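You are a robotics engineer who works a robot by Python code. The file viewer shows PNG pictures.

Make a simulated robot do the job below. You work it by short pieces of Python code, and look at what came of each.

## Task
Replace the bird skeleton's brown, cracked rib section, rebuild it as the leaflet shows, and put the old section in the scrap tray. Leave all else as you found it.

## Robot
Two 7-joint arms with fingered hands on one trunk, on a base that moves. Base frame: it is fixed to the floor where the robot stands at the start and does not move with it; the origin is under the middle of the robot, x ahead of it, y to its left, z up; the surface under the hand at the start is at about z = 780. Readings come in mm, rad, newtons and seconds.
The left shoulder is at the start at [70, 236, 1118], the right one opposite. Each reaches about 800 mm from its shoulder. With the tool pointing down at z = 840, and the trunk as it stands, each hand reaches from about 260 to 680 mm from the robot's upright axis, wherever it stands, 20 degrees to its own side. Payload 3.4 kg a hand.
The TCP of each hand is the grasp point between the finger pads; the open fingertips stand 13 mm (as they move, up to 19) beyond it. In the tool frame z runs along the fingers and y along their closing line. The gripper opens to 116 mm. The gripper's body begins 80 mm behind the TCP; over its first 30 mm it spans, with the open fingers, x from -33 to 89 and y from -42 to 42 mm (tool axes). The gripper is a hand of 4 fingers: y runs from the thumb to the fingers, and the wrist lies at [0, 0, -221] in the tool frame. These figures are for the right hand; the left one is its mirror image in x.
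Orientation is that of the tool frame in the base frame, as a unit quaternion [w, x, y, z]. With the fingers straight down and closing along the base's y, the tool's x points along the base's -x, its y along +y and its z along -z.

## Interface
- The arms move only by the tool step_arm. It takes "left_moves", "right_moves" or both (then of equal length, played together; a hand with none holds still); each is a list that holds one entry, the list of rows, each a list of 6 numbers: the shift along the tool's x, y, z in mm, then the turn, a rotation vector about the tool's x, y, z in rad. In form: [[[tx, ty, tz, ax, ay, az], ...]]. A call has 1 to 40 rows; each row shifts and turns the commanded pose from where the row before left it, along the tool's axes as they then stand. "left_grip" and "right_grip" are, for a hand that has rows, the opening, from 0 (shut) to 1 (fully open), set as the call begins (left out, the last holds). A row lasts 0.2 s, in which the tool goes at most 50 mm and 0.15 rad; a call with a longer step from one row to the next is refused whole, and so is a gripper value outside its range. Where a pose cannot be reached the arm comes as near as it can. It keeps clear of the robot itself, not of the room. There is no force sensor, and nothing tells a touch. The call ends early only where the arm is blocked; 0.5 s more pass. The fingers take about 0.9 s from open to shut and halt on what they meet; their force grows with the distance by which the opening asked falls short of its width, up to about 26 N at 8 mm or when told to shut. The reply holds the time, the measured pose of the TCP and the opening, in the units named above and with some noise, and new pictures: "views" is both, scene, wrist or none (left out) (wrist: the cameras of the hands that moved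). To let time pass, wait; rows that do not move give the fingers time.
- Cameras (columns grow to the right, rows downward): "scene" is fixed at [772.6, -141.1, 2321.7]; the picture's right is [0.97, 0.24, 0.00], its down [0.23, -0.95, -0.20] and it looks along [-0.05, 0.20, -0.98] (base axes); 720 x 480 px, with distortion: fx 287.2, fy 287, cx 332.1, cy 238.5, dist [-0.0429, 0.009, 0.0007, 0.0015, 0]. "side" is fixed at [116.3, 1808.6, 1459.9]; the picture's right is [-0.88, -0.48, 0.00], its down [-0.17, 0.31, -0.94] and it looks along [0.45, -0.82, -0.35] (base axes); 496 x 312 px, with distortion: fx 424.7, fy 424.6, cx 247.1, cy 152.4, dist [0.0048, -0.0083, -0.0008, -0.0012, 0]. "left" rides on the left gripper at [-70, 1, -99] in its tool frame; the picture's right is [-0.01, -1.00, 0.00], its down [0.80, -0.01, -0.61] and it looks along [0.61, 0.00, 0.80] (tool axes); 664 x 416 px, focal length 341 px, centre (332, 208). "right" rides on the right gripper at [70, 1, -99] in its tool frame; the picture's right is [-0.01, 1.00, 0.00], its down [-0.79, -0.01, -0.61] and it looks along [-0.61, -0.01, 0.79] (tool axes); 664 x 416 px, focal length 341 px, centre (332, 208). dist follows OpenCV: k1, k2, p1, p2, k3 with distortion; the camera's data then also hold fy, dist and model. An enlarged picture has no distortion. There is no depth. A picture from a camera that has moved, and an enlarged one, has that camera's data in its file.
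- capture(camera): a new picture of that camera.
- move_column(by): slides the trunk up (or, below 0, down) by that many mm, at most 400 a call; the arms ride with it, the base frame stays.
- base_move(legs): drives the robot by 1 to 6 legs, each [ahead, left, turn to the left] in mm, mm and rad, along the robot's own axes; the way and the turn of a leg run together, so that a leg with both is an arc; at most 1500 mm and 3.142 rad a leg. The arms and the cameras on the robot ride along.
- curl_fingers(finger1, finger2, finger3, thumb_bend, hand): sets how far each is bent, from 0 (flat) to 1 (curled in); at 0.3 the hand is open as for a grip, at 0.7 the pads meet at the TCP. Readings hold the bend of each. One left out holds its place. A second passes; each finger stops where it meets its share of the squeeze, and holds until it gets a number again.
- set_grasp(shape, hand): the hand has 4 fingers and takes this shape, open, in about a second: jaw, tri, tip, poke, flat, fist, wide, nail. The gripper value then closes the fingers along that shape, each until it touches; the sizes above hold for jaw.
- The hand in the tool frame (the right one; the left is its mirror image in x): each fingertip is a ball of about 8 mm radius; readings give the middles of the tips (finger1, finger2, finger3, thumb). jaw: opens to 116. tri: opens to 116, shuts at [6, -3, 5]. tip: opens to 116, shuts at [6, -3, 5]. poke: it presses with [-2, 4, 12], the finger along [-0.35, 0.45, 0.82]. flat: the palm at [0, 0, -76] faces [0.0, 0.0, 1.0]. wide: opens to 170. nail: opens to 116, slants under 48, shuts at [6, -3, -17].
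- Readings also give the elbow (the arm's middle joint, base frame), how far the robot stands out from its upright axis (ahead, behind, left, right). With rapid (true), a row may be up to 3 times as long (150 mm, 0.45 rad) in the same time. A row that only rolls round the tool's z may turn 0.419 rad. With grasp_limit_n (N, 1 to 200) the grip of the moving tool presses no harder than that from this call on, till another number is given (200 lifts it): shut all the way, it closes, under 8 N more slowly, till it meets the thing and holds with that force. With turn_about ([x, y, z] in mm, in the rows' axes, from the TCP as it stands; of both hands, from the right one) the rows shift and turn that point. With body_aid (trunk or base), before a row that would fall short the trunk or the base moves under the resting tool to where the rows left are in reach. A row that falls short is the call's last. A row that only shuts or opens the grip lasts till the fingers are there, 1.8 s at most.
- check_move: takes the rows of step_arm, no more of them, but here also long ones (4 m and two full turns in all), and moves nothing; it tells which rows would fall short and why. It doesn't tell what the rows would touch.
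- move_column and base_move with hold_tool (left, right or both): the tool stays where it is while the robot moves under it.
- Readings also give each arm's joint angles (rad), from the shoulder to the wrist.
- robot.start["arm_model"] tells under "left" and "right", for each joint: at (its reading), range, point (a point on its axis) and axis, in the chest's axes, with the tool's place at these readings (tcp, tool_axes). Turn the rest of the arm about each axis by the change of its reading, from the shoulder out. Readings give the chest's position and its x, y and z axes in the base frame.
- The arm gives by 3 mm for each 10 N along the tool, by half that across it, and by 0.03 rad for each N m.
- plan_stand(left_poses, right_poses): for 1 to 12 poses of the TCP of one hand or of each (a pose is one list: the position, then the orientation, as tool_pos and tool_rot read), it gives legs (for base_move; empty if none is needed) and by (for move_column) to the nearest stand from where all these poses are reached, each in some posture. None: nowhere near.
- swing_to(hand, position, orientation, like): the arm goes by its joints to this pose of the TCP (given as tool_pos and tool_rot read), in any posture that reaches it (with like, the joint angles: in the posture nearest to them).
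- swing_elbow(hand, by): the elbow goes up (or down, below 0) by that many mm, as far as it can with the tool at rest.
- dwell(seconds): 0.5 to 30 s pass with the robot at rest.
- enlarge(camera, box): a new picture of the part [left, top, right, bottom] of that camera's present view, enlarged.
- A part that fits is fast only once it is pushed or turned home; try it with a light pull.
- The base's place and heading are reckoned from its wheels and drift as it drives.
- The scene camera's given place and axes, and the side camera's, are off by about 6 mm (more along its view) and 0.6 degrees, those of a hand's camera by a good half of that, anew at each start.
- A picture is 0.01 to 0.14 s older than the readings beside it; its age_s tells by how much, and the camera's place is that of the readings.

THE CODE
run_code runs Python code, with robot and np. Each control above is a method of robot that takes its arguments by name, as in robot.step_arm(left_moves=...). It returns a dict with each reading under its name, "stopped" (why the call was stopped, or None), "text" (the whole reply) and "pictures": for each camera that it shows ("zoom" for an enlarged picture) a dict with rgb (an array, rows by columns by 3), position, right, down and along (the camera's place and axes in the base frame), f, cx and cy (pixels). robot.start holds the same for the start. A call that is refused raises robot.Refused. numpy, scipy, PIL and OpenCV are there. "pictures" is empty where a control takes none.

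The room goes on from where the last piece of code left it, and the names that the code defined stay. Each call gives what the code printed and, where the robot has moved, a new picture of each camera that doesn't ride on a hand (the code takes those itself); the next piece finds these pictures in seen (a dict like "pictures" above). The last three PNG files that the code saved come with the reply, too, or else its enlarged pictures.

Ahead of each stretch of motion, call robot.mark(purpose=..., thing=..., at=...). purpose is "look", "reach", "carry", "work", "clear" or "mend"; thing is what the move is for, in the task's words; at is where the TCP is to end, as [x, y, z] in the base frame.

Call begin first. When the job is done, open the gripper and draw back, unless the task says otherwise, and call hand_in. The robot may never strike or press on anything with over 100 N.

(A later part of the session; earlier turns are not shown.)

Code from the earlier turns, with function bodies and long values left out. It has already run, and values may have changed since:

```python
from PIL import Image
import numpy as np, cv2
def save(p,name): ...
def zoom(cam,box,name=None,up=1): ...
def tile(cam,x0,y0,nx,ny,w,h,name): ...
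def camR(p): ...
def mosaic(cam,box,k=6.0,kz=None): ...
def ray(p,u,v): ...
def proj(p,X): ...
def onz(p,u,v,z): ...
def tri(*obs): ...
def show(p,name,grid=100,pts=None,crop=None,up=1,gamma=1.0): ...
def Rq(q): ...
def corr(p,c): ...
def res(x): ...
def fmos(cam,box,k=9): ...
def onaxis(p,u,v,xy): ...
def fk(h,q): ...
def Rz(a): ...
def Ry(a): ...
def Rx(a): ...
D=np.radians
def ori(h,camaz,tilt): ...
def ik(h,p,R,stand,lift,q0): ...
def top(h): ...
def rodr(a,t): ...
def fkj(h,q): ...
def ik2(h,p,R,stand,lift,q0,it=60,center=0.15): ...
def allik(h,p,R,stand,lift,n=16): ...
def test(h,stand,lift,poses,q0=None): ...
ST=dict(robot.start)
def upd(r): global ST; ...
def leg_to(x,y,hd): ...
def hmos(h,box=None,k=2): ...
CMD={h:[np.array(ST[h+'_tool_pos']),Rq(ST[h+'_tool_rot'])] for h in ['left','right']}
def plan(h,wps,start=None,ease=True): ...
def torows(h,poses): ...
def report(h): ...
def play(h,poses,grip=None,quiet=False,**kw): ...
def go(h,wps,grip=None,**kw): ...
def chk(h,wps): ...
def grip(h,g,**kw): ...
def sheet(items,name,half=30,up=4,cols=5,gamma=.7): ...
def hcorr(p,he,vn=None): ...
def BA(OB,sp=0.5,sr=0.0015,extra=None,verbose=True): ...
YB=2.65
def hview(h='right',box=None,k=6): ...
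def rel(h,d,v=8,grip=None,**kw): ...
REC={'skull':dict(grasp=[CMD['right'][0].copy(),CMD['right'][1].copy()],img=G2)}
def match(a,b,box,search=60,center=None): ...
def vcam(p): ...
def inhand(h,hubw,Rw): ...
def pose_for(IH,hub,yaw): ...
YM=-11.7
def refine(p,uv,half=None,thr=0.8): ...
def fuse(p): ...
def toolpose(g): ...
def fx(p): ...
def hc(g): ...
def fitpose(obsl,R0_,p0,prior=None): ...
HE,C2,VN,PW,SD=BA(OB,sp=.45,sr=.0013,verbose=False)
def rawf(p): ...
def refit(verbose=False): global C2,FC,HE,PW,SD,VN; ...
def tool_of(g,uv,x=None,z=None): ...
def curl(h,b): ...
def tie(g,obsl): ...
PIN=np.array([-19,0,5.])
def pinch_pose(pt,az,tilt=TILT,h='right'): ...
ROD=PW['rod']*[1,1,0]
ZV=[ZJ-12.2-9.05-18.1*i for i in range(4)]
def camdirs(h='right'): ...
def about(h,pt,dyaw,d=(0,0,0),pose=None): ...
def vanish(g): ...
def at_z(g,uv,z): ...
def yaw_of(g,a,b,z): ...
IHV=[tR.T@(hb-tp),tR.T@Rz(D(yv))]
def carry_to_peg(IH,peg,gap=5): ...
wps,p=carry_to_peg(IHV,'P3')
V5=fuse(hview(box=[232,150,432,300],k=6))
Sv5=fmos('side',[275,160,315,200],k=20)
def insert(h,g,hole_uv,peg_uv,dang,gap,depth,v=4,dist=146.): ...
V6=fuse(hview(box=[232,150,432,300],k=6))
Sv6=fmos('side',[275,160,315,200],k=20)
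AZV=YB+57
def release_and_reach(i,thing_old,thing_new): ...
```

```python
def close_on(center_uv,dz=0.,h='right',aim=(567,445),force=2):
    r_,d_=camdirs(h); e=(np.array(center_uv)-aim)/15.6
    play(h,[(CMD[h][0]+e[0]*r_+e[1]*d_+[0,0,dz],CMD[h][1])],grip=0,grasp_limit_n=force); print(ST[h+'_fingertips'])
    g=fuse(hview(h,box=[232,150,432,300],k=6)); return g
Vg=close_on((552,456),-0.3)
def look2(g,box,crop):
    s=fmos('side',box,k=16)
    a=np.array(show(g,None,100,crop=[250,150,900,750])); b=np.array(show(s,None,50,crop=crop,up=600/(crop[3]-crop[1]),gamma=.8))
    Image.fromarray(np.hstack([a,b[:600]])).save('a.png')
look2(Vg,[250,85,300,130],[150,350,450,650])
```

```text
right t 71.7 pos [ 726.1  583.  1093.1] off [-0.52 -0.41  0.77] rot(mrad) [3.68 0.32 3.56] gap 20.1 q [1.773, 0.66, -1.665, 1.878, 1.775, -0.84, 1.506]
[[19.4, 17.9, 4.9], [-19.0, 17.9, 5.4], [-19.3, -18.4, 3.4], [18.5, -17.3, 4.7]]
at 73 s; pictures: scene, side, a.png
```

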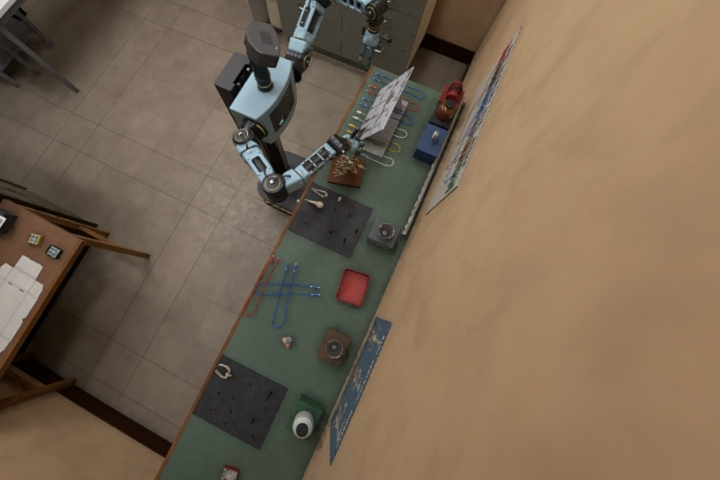

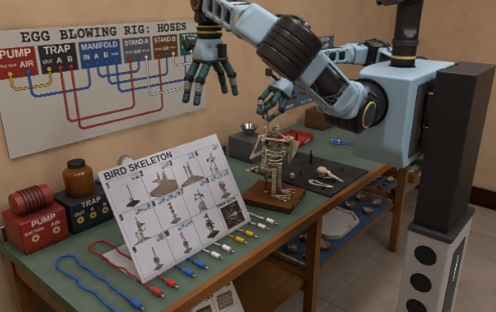

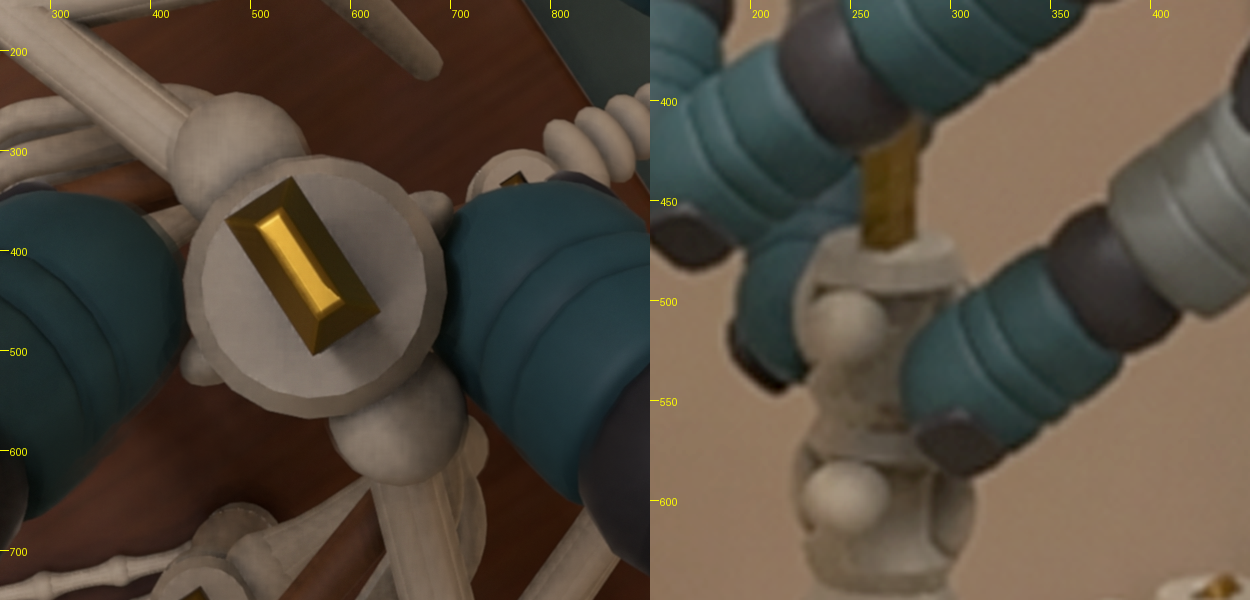

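```python
Vg=fuse(hview(box=[232,150,432,300],k=6)); look2(Vg,[250,85,300,130],[150,350,450,650])
```

```text
at 73 s; pictures: a.png
```

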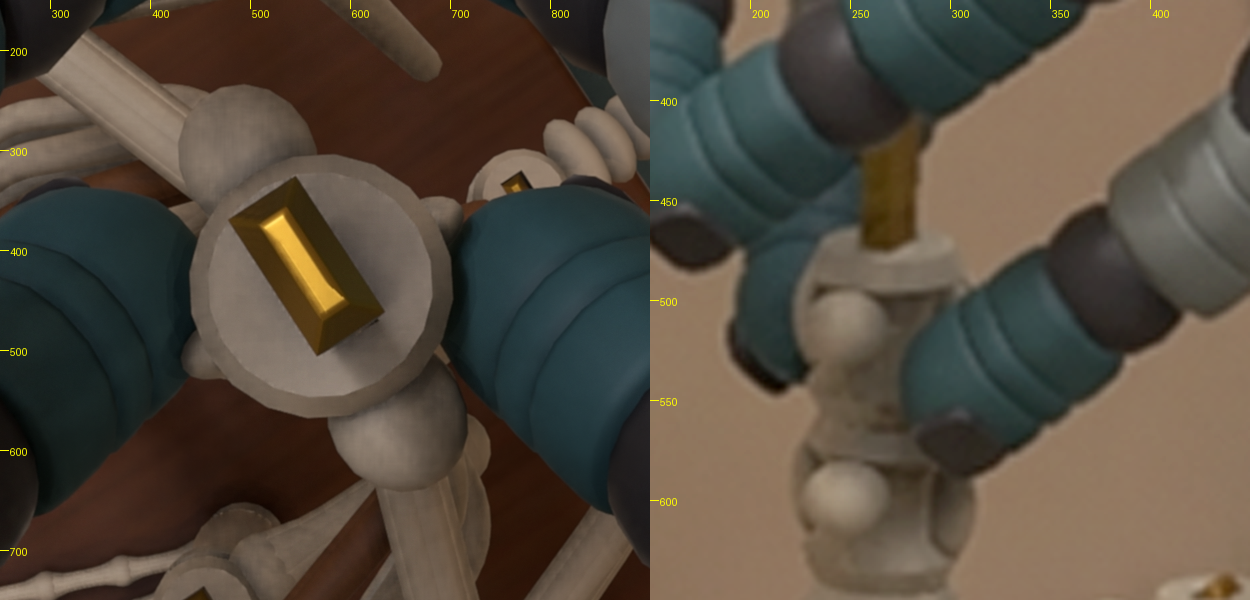

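```python
tp,tR=toolpose(V5); zb=(tp+tR@IHV[0])[2]
IHV=[tR.T@(at_z(V5,(570,448),zb)-tp),tR.T@Rz(D(yaw_of(V5,(537.5,392.2),(599.5,495.5),zb+18)))]; print(IHV[0])
def lift_and_carry(i,peg,thing,dyaw=0):
    pin=CMD['right'][0]+CMD['right'][1]@PIN
    robot.mark(purpose='carry',thing=thing,at=list(pose_for(IHV,PW[peg]-[0,0,17],YM)[0]))
    p1,R1_=about('right',pin,dyaw,[0,0,5]); H=PW['rod'][2]-(ZV[i]-9.05)
    p,R=pose_for(IHV,PW[peg]+[0,0,5],YM); top=p1+[0,0,H+10]
    go('right',[(p1,R1_,3),(p1+[0,0,H-3],R1_,10),(top,R1_,16,7),(np.array([p[0]*.7+top[0]*.3,p[1]+12,top[2]+3]),None,38,90),(p+[0,0,50],R,40,40),(p,R,16)]); print(ST['right_fingertips'])
    return holeview()
def holeview(h='right',name='a.png'):
    g=fuse(hview(h,box=[232,150,432,300],k=6))
    Image.fromarray(np.hstack([np.array(show(g,None,100,crop=[300,150,850,750],up=1.4,gamma=.7)),np.array(show(g,None,10,crop=[490,360,650,528],up=5,gamma=.7,pts=vanish(g)))])).save(name); return g
Vh=lift_and_carry(1,'P4','second neck bone',3)
```

```text
[-23.96   0.15  13.04]
right t 78.8 pos [689.2 343.1 840.8] off [ 1.54 -1.06 -1.26] rot(mrad) [-2.43 -1.38  5.42] gap 1.5 q [1.236, 1.148, -1.806, 1.731, 1.901, -0.463, 0.737]
[[19.8, 7.7, 4.4], [-18.8, 14.6, 3.9], [-19.1, -12.3, 5.0], [17.8, -5.8, 5.2]]
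at 79 s; pictures: scene, side, a.png
```

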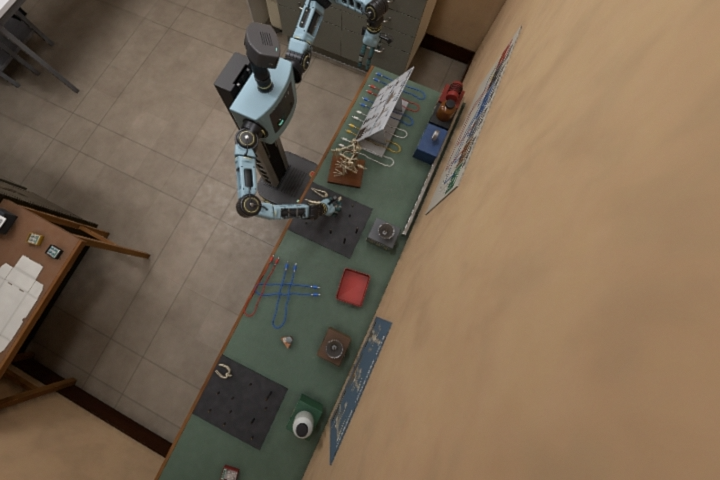

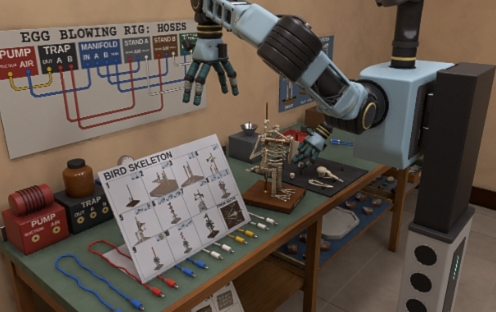

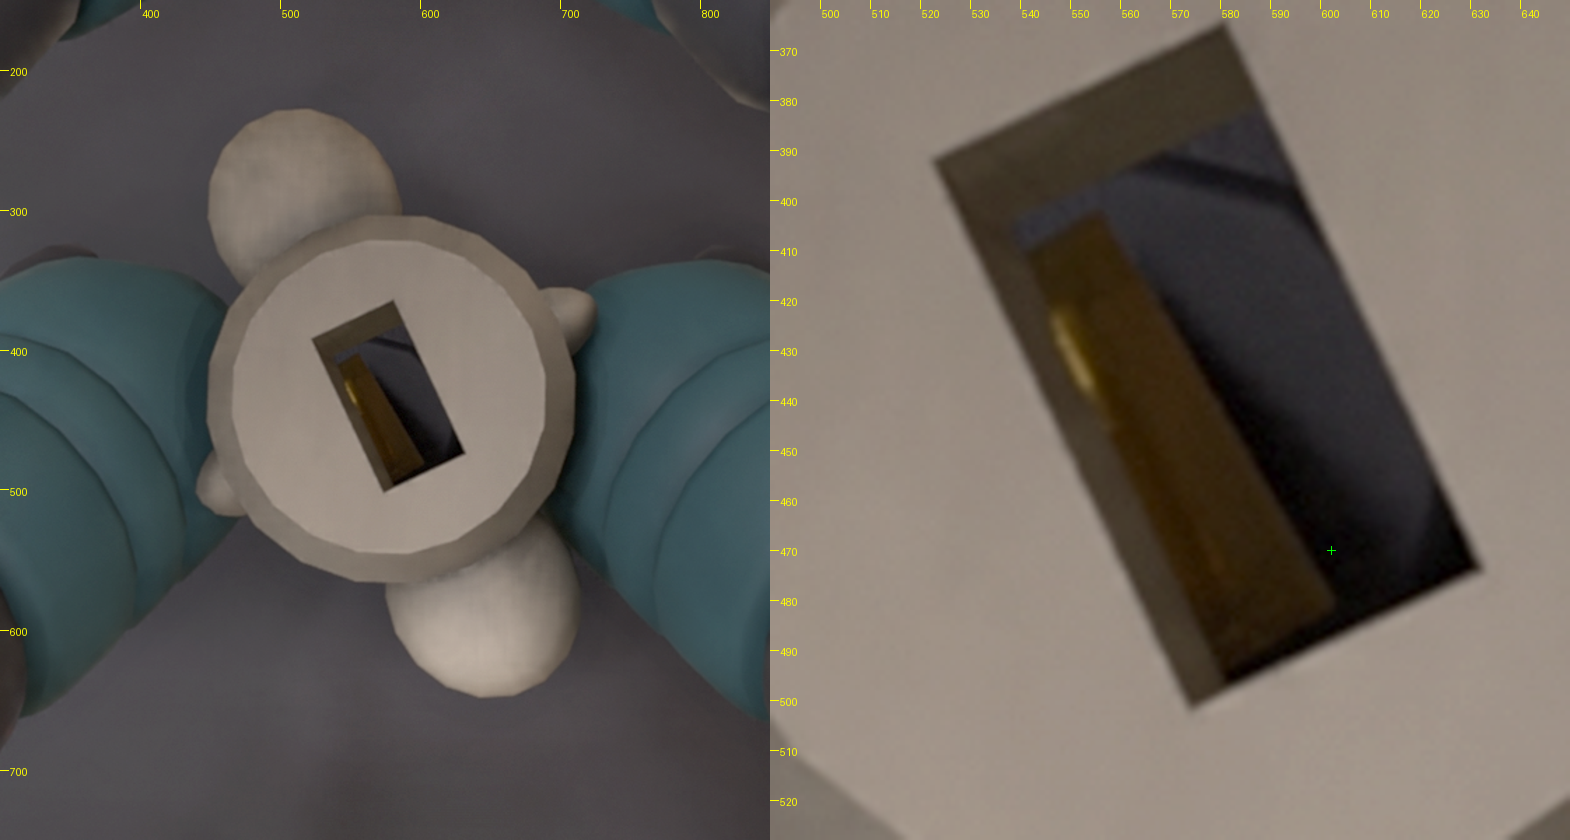

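```python
w=insert('right',Vh,(586,440.5),(559.4,453.3),5.5,4.5,17)
go('right',w[:1]); Vh=holeview()
```

```text
trim [-1.99  0.88] 5.5
right t 79.7 pos [686.1 344.2 840.3] off [ 1.33 -1.34  0.24] rot(mrad) [-2.24  2.17 -0.72] gap 1.5 q [1.197, 1.133, -1.754, 1.684, 2.004, -0.539, 0.56]
at 80 s; pictures: scene, side, a.png
```

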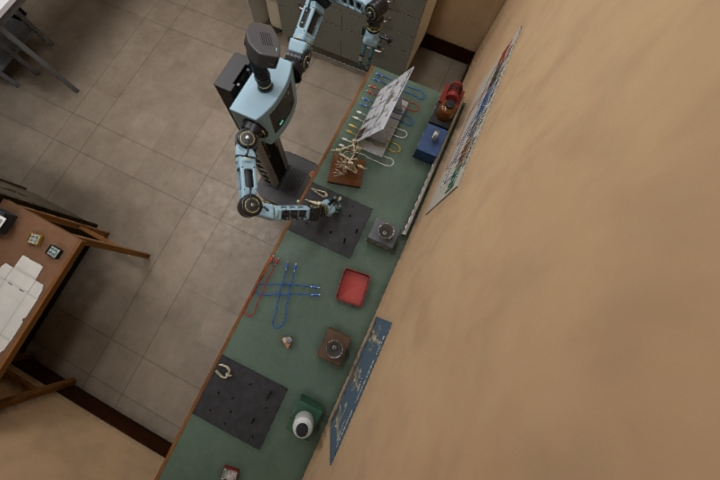

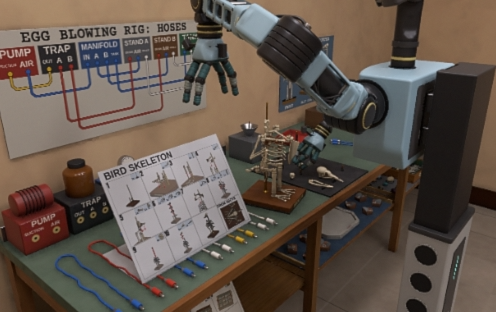

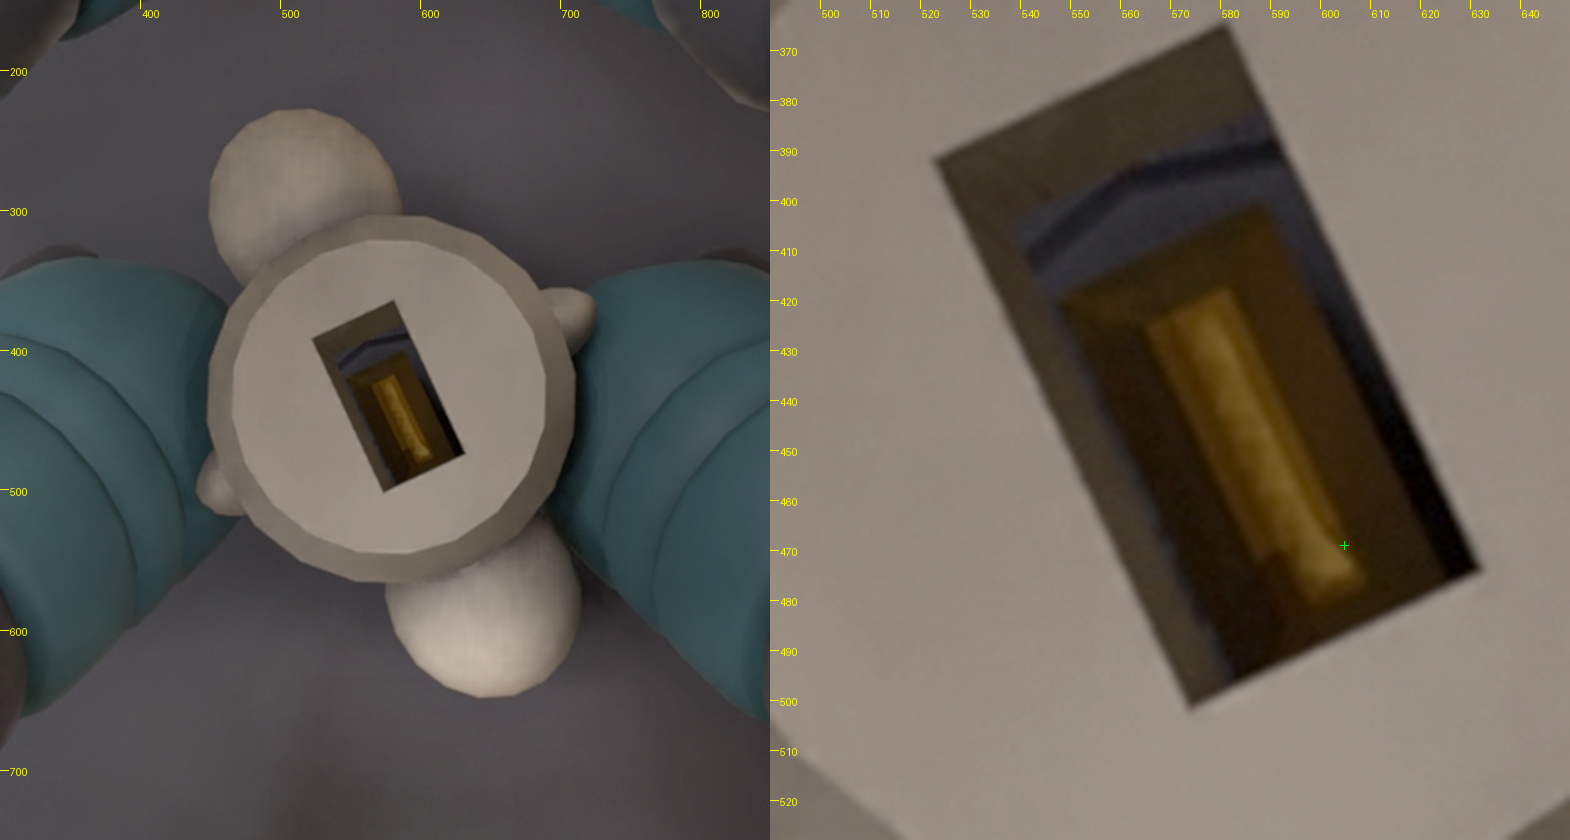

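```python
go('right',insert('right',Vh,(586,440.5),(588,449.3),0.3,3,17))
g=fuse(hview(box=[232,150,432,300],k=6)); s=fmos('side',[285,150,325,190],k=20)
Image.fromarray(np.hstack([np.array(show(g,None,100,crop=[300,150,850,750],gamma=.7)),np.array(show(s,None,50,crop=[100,200,600,600],up=1.5,gamma=.7,pts=proj(s,PW['P4'])))])).save('a.png')
```

```text
trim [0.12 0.6 ] 0.3
right t 81.5 pos [686.6 344.8 820.1] off [ 2.15 -0.22  0.04] rot(mrad) [-0.75  1.37  3.67] gap 1.5 q [1.141, 1.096, -1.733, 1.62, 2.044, -0.529, 0.485]
at 82 s; pictures: scene, side, a.png
```

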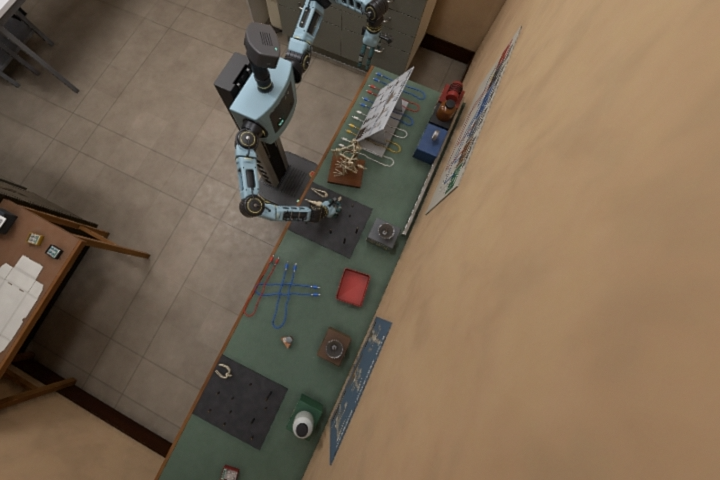

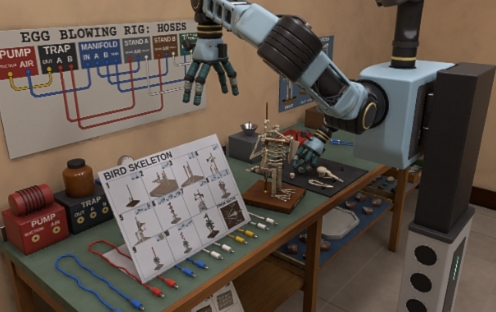

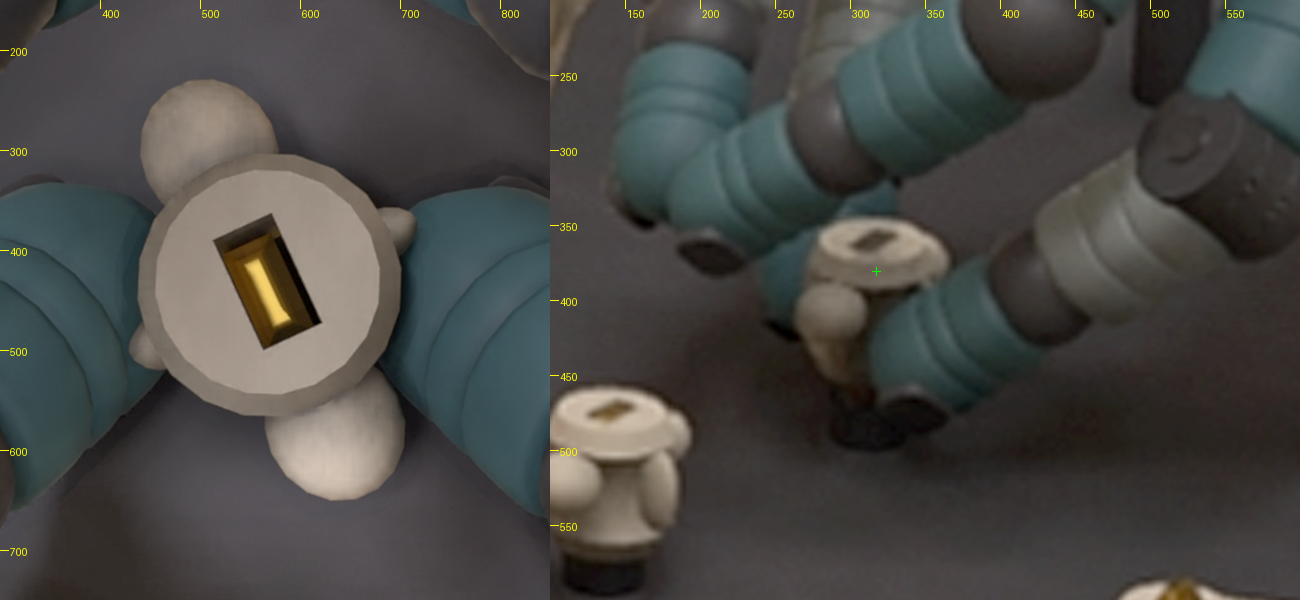

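```python
REC['V2']=dict(park=[CMD['right'][0].copy(),CMD['right'][1].copy()],peg='P4')
AZV=YB+62
Vg=release_and_reach(2,'second neck bone','third neck bone')
show(fmos('side',[275,160,335,205],k=12),'b.png',gamma=.7)
```

```text
right t 87.9 pos [ 726.3  584.9 1074.9] off [-0.64  0.92  0.37] rot(mrad) [-3.44  2.55 -1.13] gap 37.3 q [1.705, 0.648, -1.644, 1.833, 1.812, -0.853, 1.36]
pinch - bone [-0.23 -0.25  0.89]
at 88 s; pictures: scene, side, a.png, b.png
```

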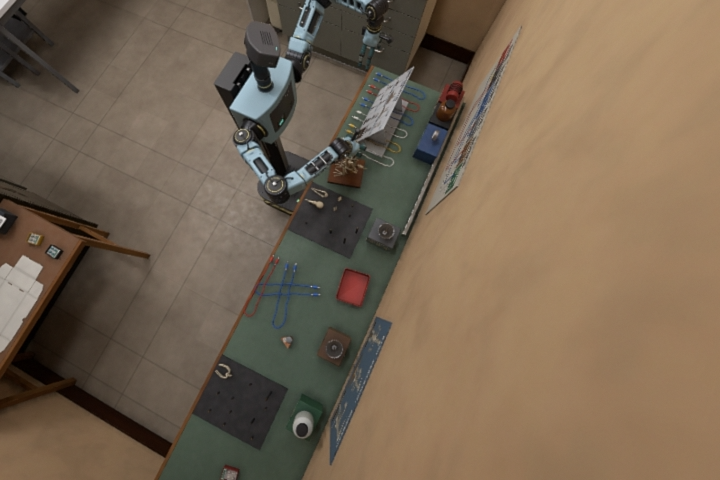

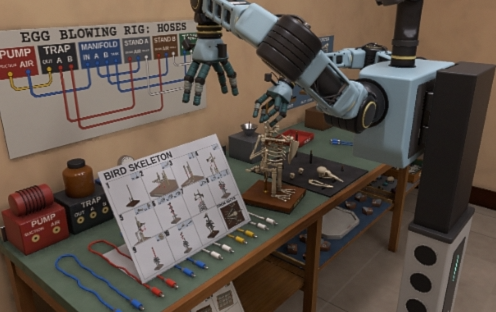

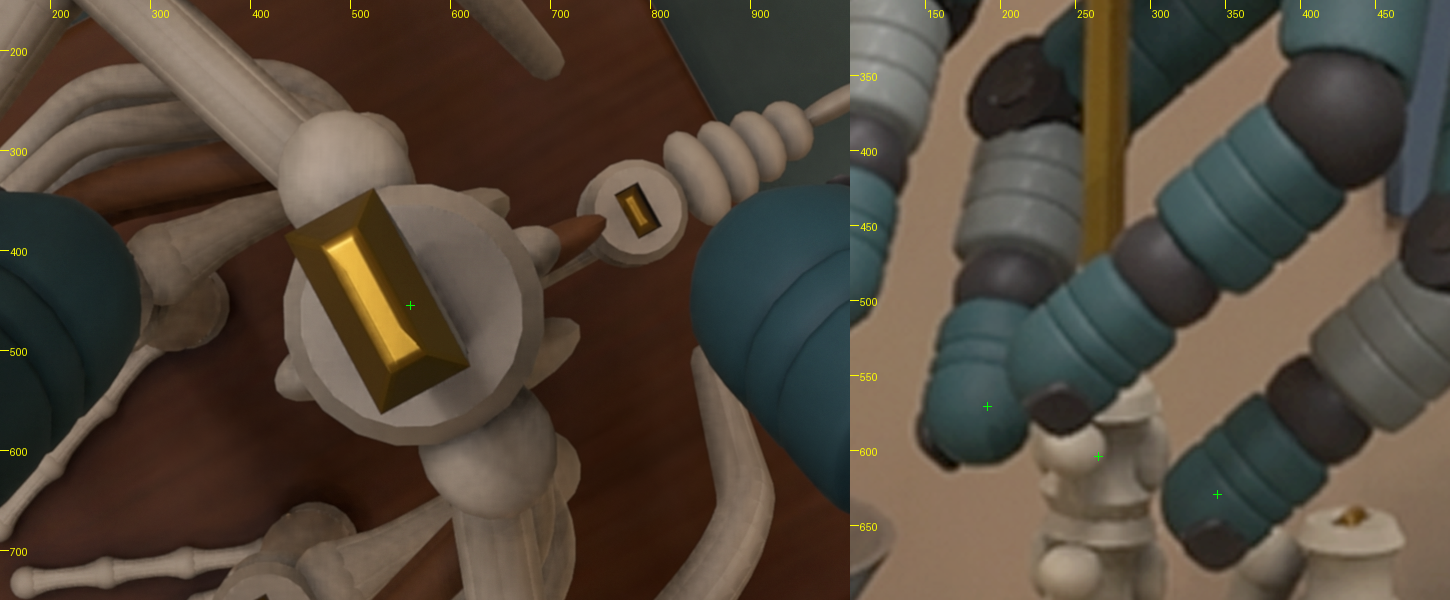

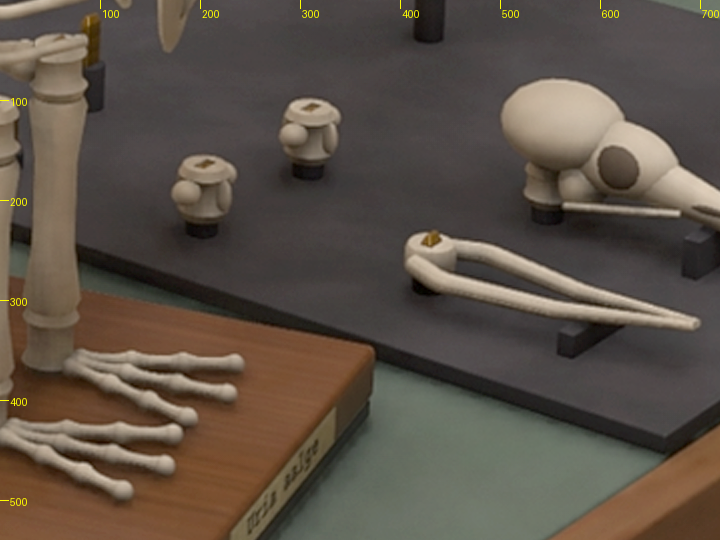

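```python
def set_ihv(g,uv,ang,drop=9.3):
    tp,tR=toolpose(g); zb=(tp+tR@PIN)[2]-drop; e=50*np.array([np.cos(D(ang)),np.sin(D(ang))])
    return [tR.T@(at_z(g,uv,zb)-tp),tR.T@Rz(D(yaw_of(g,np.array(uv)-e,np.array(uv)+e,zb)))]
IHV=set_ihv(Vh,(575,446),63.5,8.5)
def close_on(center_uv,dz=0.,h='right',aim=(567,445),force=2,n=5):
    r_,d_=camdirs(h); e=(np.array(center_uv)-aim)/15.6
    play(h,[(CMD[h][0]+e[0]*r_+e[1]*d_+[0,0,dz],CMD[h][1])]*n,grip=0,grasp_limit_n=force); t=ST[h+'_fingertips']; print(t)
    return (abs(t[1][1])+abs(t[2][1]))/2
w=close_on((564,464),0)
Vg=fuse(hview(box=[232,150,432,300],k=6)); show(Vg,'b.png',100,crop=[250,150,900,750])
assert 12<w<17.5
Vh=lift_and_carry(2,'P5','third neck bone',1)
```

```text
right t 90.2 pos [ 726.9  583.6 1075.2] off [0.66 0.63 0.67] rot(mrad) [-3.44  2.55 -1.13] gap 1.4 q [1.703, 0.651, -1.644, 1.836, 1.812, -0.853, 1.358]
[[18.9, 6.7, 5.3], [-18.8, 15.0, 4.6], [-18.1, -13.0, 4.6], [19.4, -6.2, 4.7]]
right t 95.9 pos [777.  387.  842.2] off [ 0.26 -0.52  1.02] rot(mrad) [3.   2.65 8.39] gap 1.3 q [1.169, 0.801, -1.628, 1.346, 1.967, -0.632, 0.635]
[[18.9, 6.7, 5.3], [-19.3, 13.1, 5.0], [-18.1, -13.0, 4.6], [19.1, -6.1, 4.1]]
at 96 s; pictures: scene, side, b.png, a.png
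```

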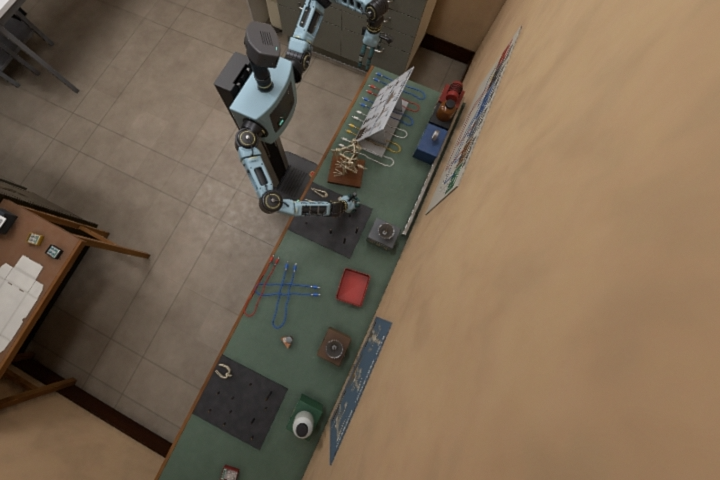

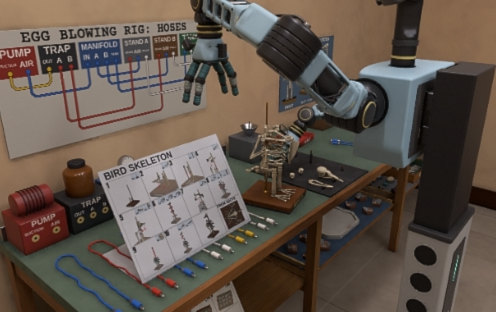

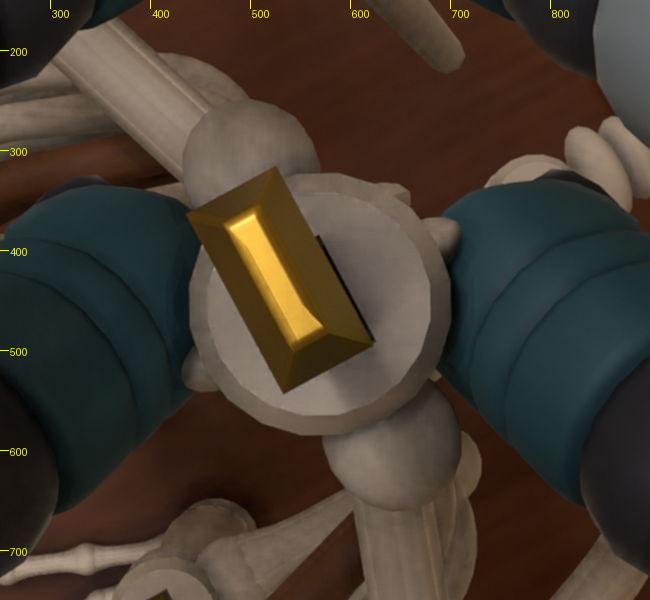

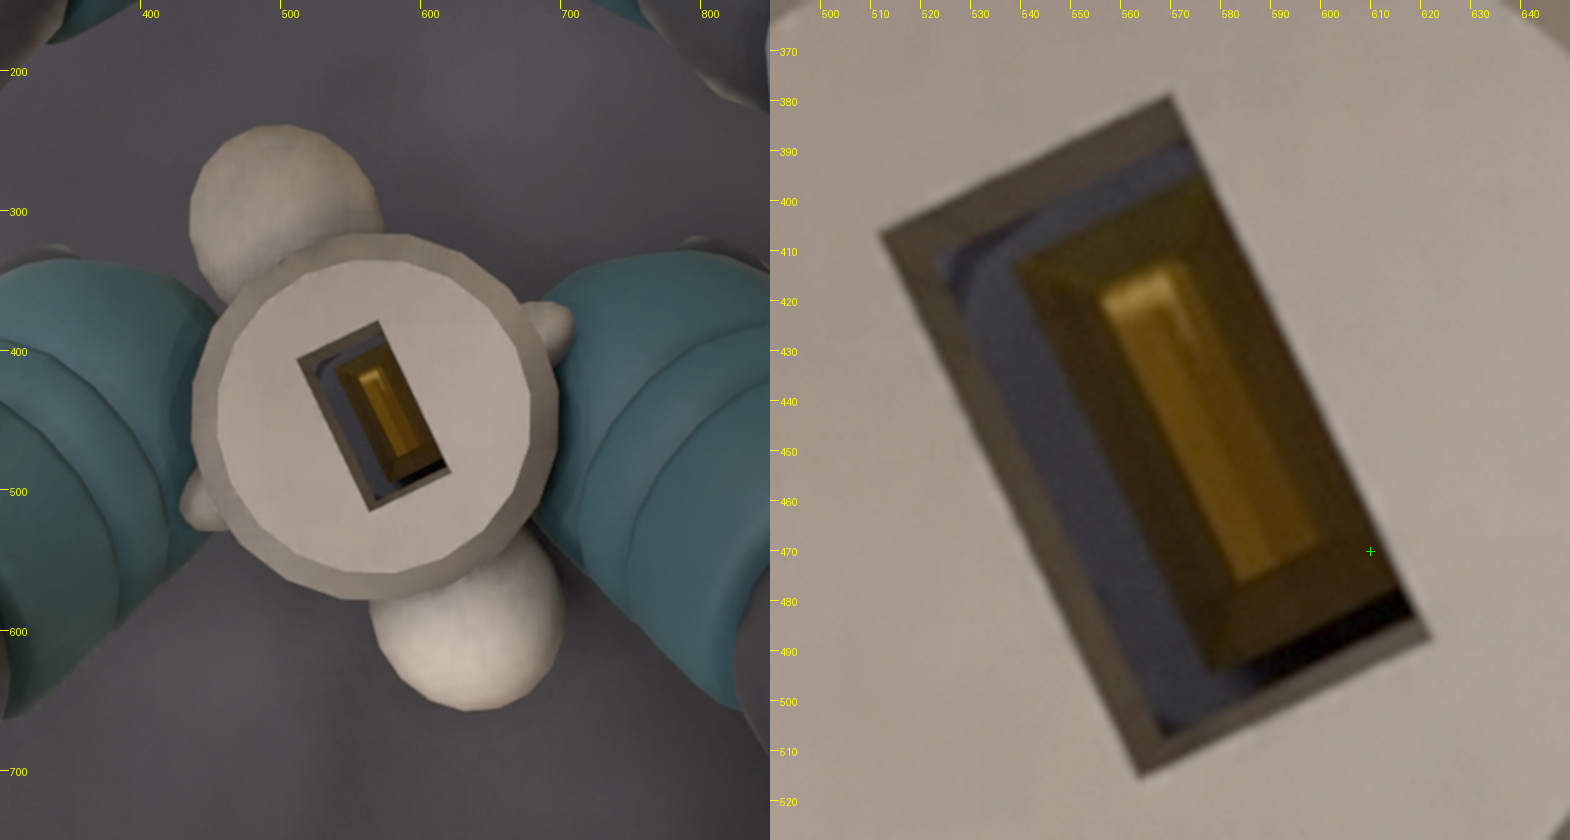

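```python
go('right',insert('right',Vh,(571.3,448),(578,444),0,5.5,17.5))
g=fuse(hview(box=[232,150,432,300],k=6)); show(g,'a.png',100,crop=[300,150,850,750],gamma=.7)
```

```text
trim [ 0.39 -0.36] 0
right t 97.6 pos [778.9 386.8 818.9] off [ 1.63 -0.76  0.72] rot(mrad) [3.62 2.95 6.71] gap 1.3 q [1.11, 0.759, -1.604, 1.271, 1.986, -0.616, 0.569]
at 98 s; pictures: scene, side, a.png
```

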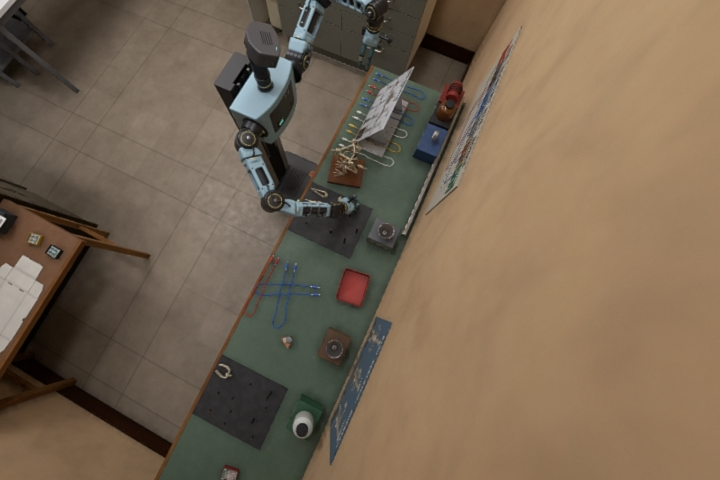

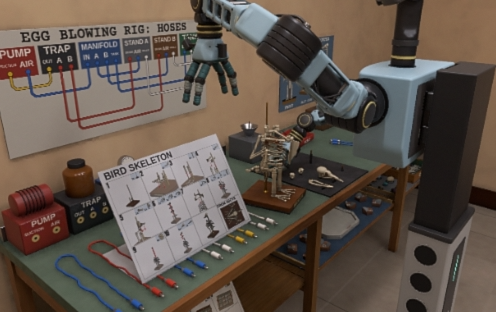

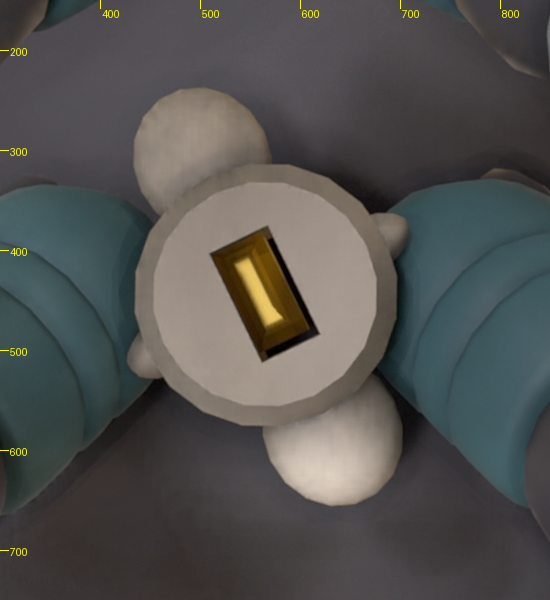

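```python
REC['V3']=dict(park=[CMD['right'][0].copy(),CMD['right'][1].copy()],peg='P5')
AZV=YB+63
Vg=release_and_reach(3,'third neck bone','lowest neck bone')
show(fmos('side',[240,70,310,160],k=10),'b.png',gamma=.8)
```

```text
right t 104.1 pos [ 727.1  583.6 1056.3] off [ 0.33 -0.46 -0.13] rot(mrad) [-0.69 -5.13  0.54] gap 37.5 q [1.677, 0.649, -1.67, 1.831, 1.805, -0.819, 1.316]
pinch - bone [ 0.13 -1.06  0.38]
at 104 s; pictures: scene, side, a.png, b.png
```

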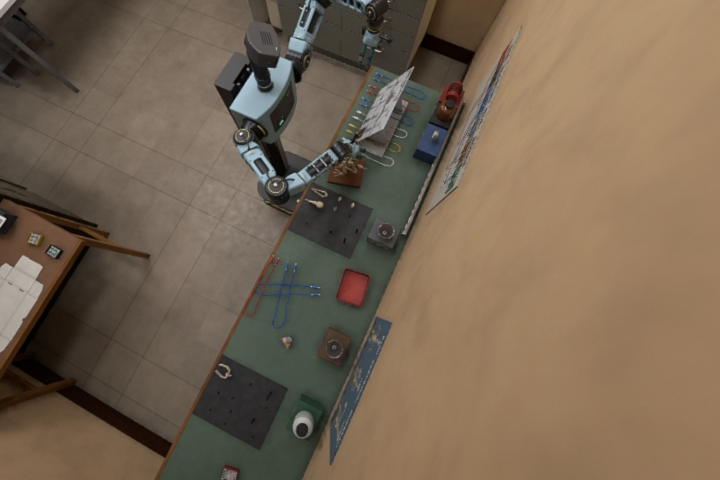

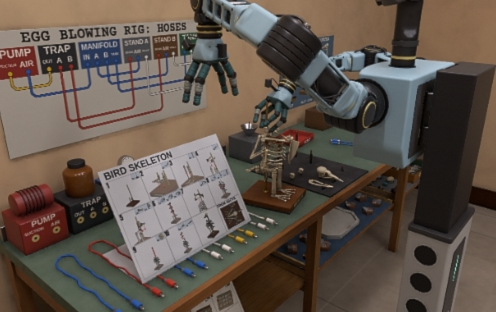

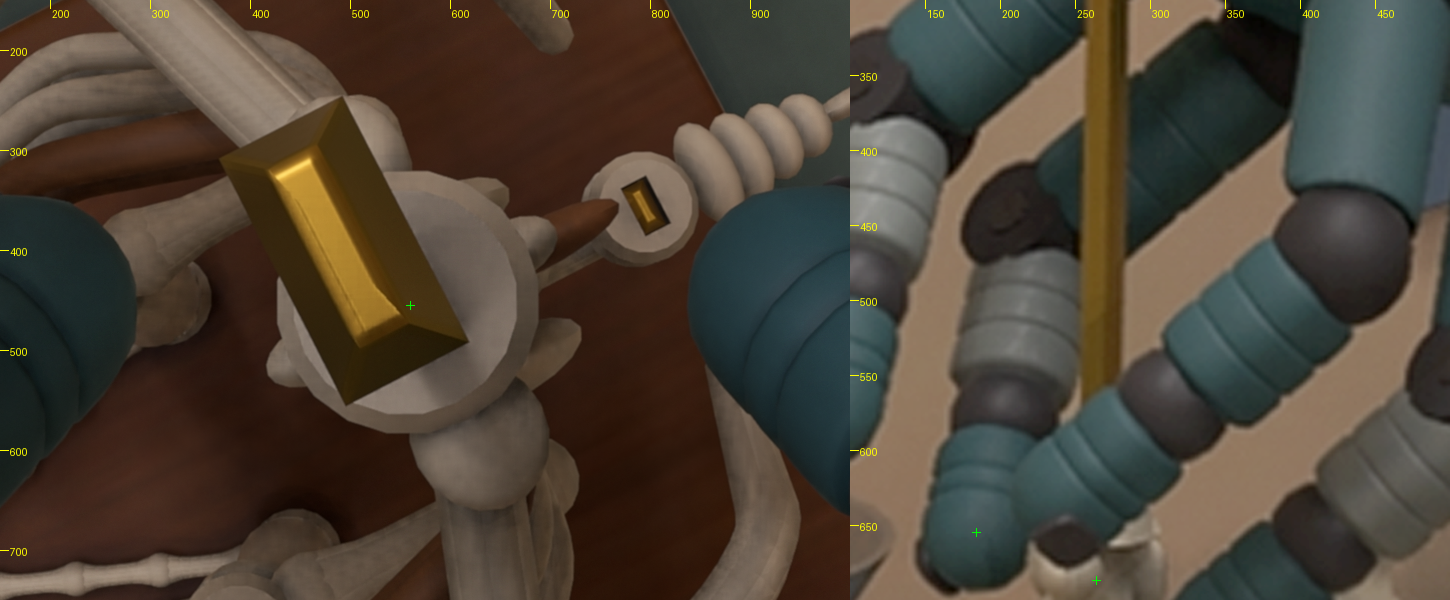

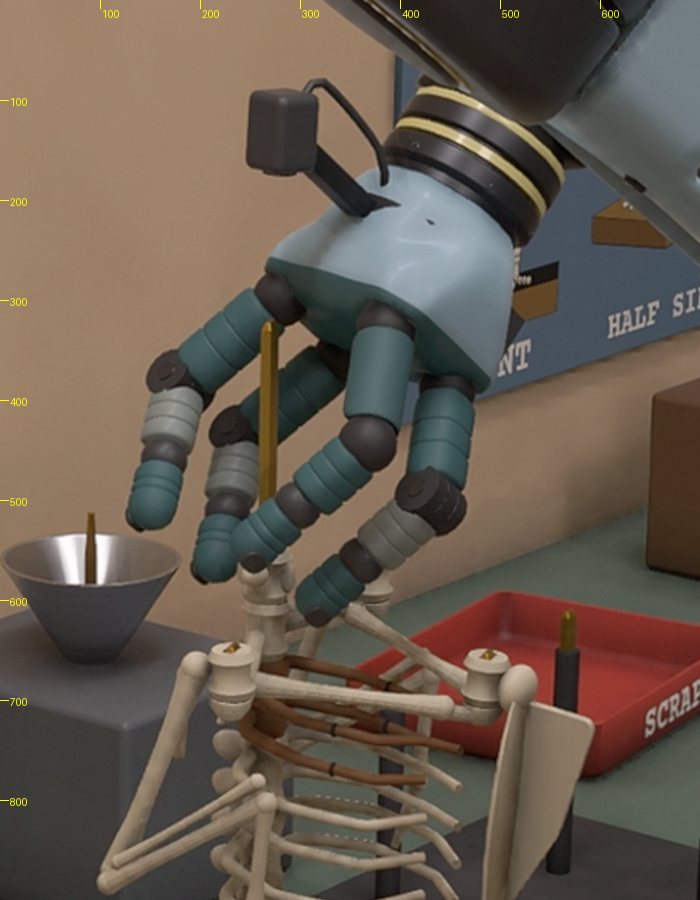

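```python
IHV=set_ihv(Vh,(572,448),64.3,8.8)
w=close_on((557,451),0)
Vg=fuse(hview(box=[232,150,432,300],k=6)); show(Vg,'b.png',100,crop=[250,150,900,750])
assert 12<w<17.5
Vh=lift_and_carry(3,'P6','lowest neck bone',0.5)
```

```text
right t 106.7 pos [ 727.1  583.6 1056.4] off [ 1.08 -0.38 -0.03] rot(mrad) [-0.69 -5.13  0.54] gap 2.4 q [1.677, 0.649, -1.67, 1.831, 1.805, -0.819, 1.316]
[[19.0, 8.1, 4.3], [-18.9, 13.8, 5.4], [-19.1, -13.9, 5.5], [18.8, -6.0, 4.6]]
right t 113.0 pos [775.7 324.5 852.6] off [ 0.99 -2.    0.91] rot(mrad) [0.31 0.43 4.7 ] gap 2.3 q [1.175, 0.867, -1.59, 1.243, 2.122, -0.749, 0.414]
[[19.0, 8.1, 4.3], [-18.9, 13.8, 5.4], [-19.1, -13.9, 5.5], [18.8, -6.0, 4.6]]
at 113 s; pictures: scene, side, b.png, a.png
```

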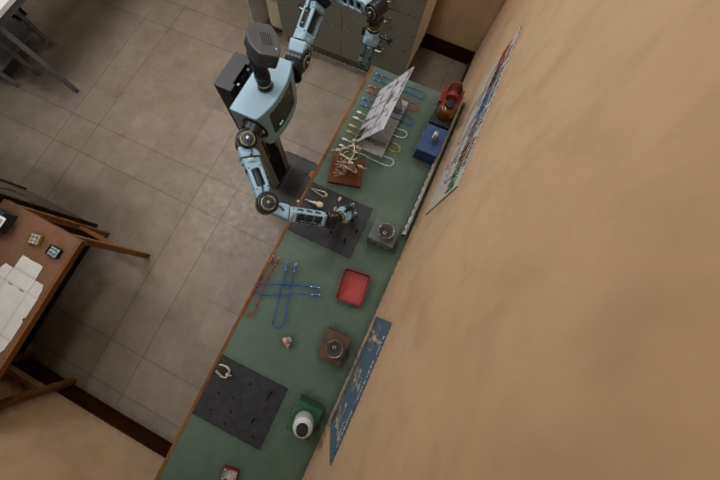

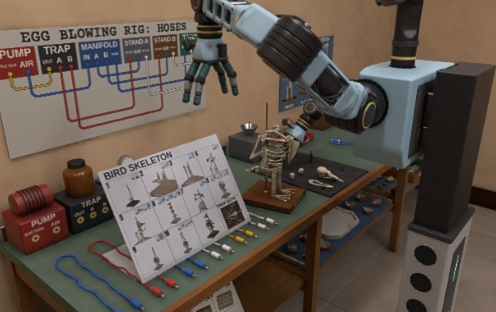

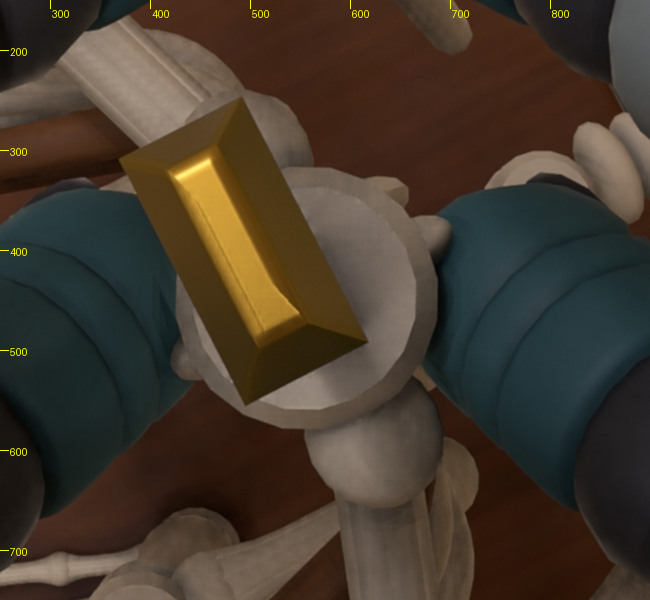

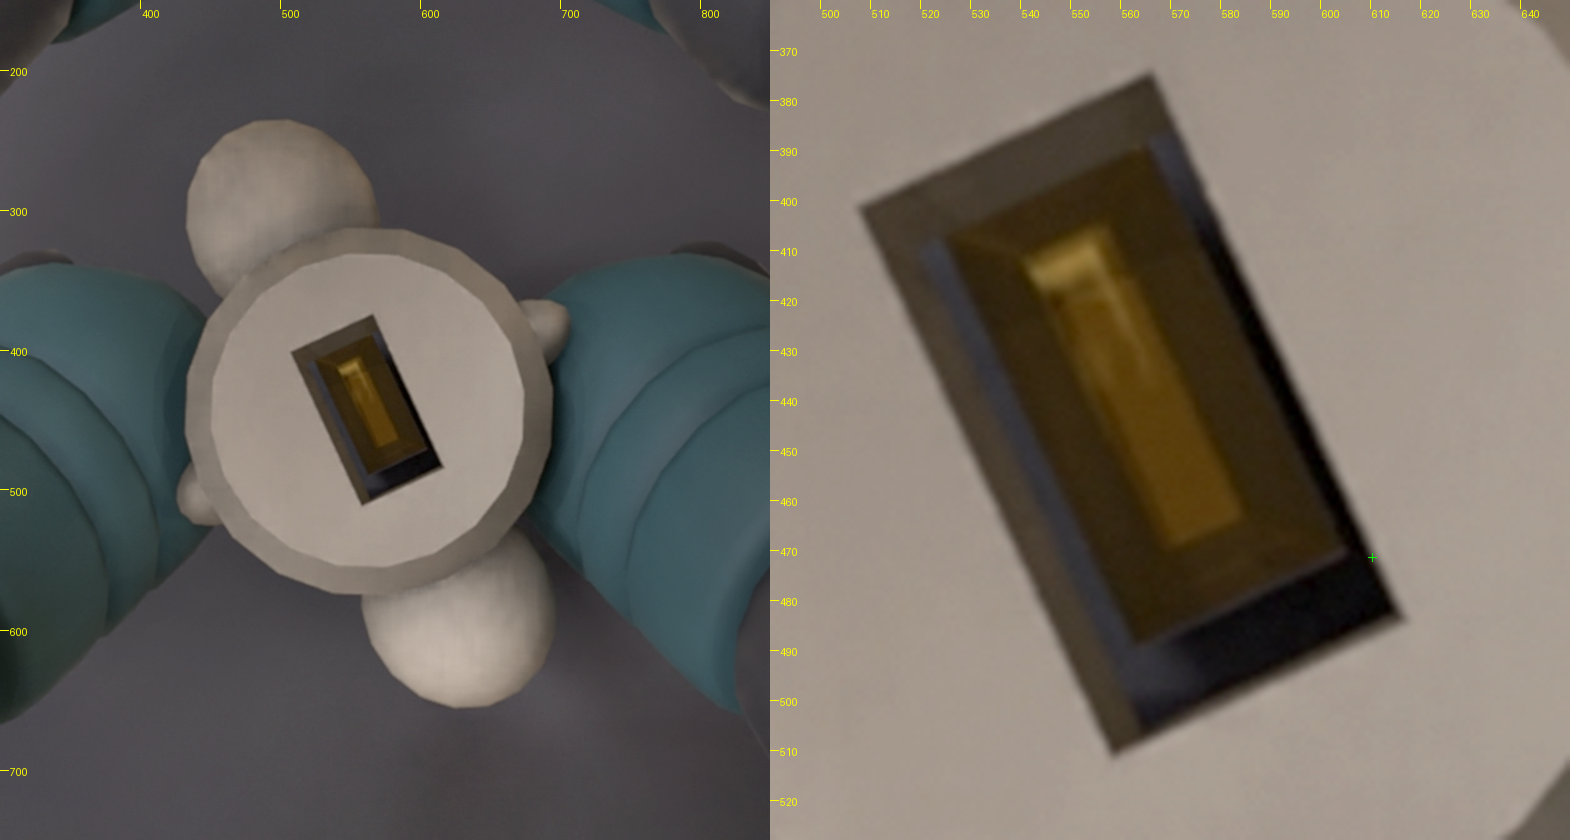

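```python
go('right',insert('right',Vh,(568,446.3),(563,437),0,5.5,17.5))
g=fuse(hview(box=[232,150,432,300],k=6)); show(g,'a.png',100,crop=[300,150,850,750],gamma=.7)
REC['V4']=dict(park=[CMD['right'][0].copy(),CMD['right'][1].copy()],peg='P6')
SG0=fmos('side',[245,95,305,165],k=18); show(SG0,'b.png',gamma=.85)
TG0=fmos('scene',[328,135,370,178],k=24); show(TG0,'c.png')
```

```text
trim [-0.48 -0.76] 0
right t 114.8 pos [775.9 326.5 829.5] off [ 1.12 -0.9   0.81] rot(mrad) [-1.37 -0.41  4.08] gap 2.3 q [1.122, 0.824, -1.571, 1.176, 2.135, -0.733, 0.363]
at 115 s; pictures: scene, side, a.png, b.png, c.png
```

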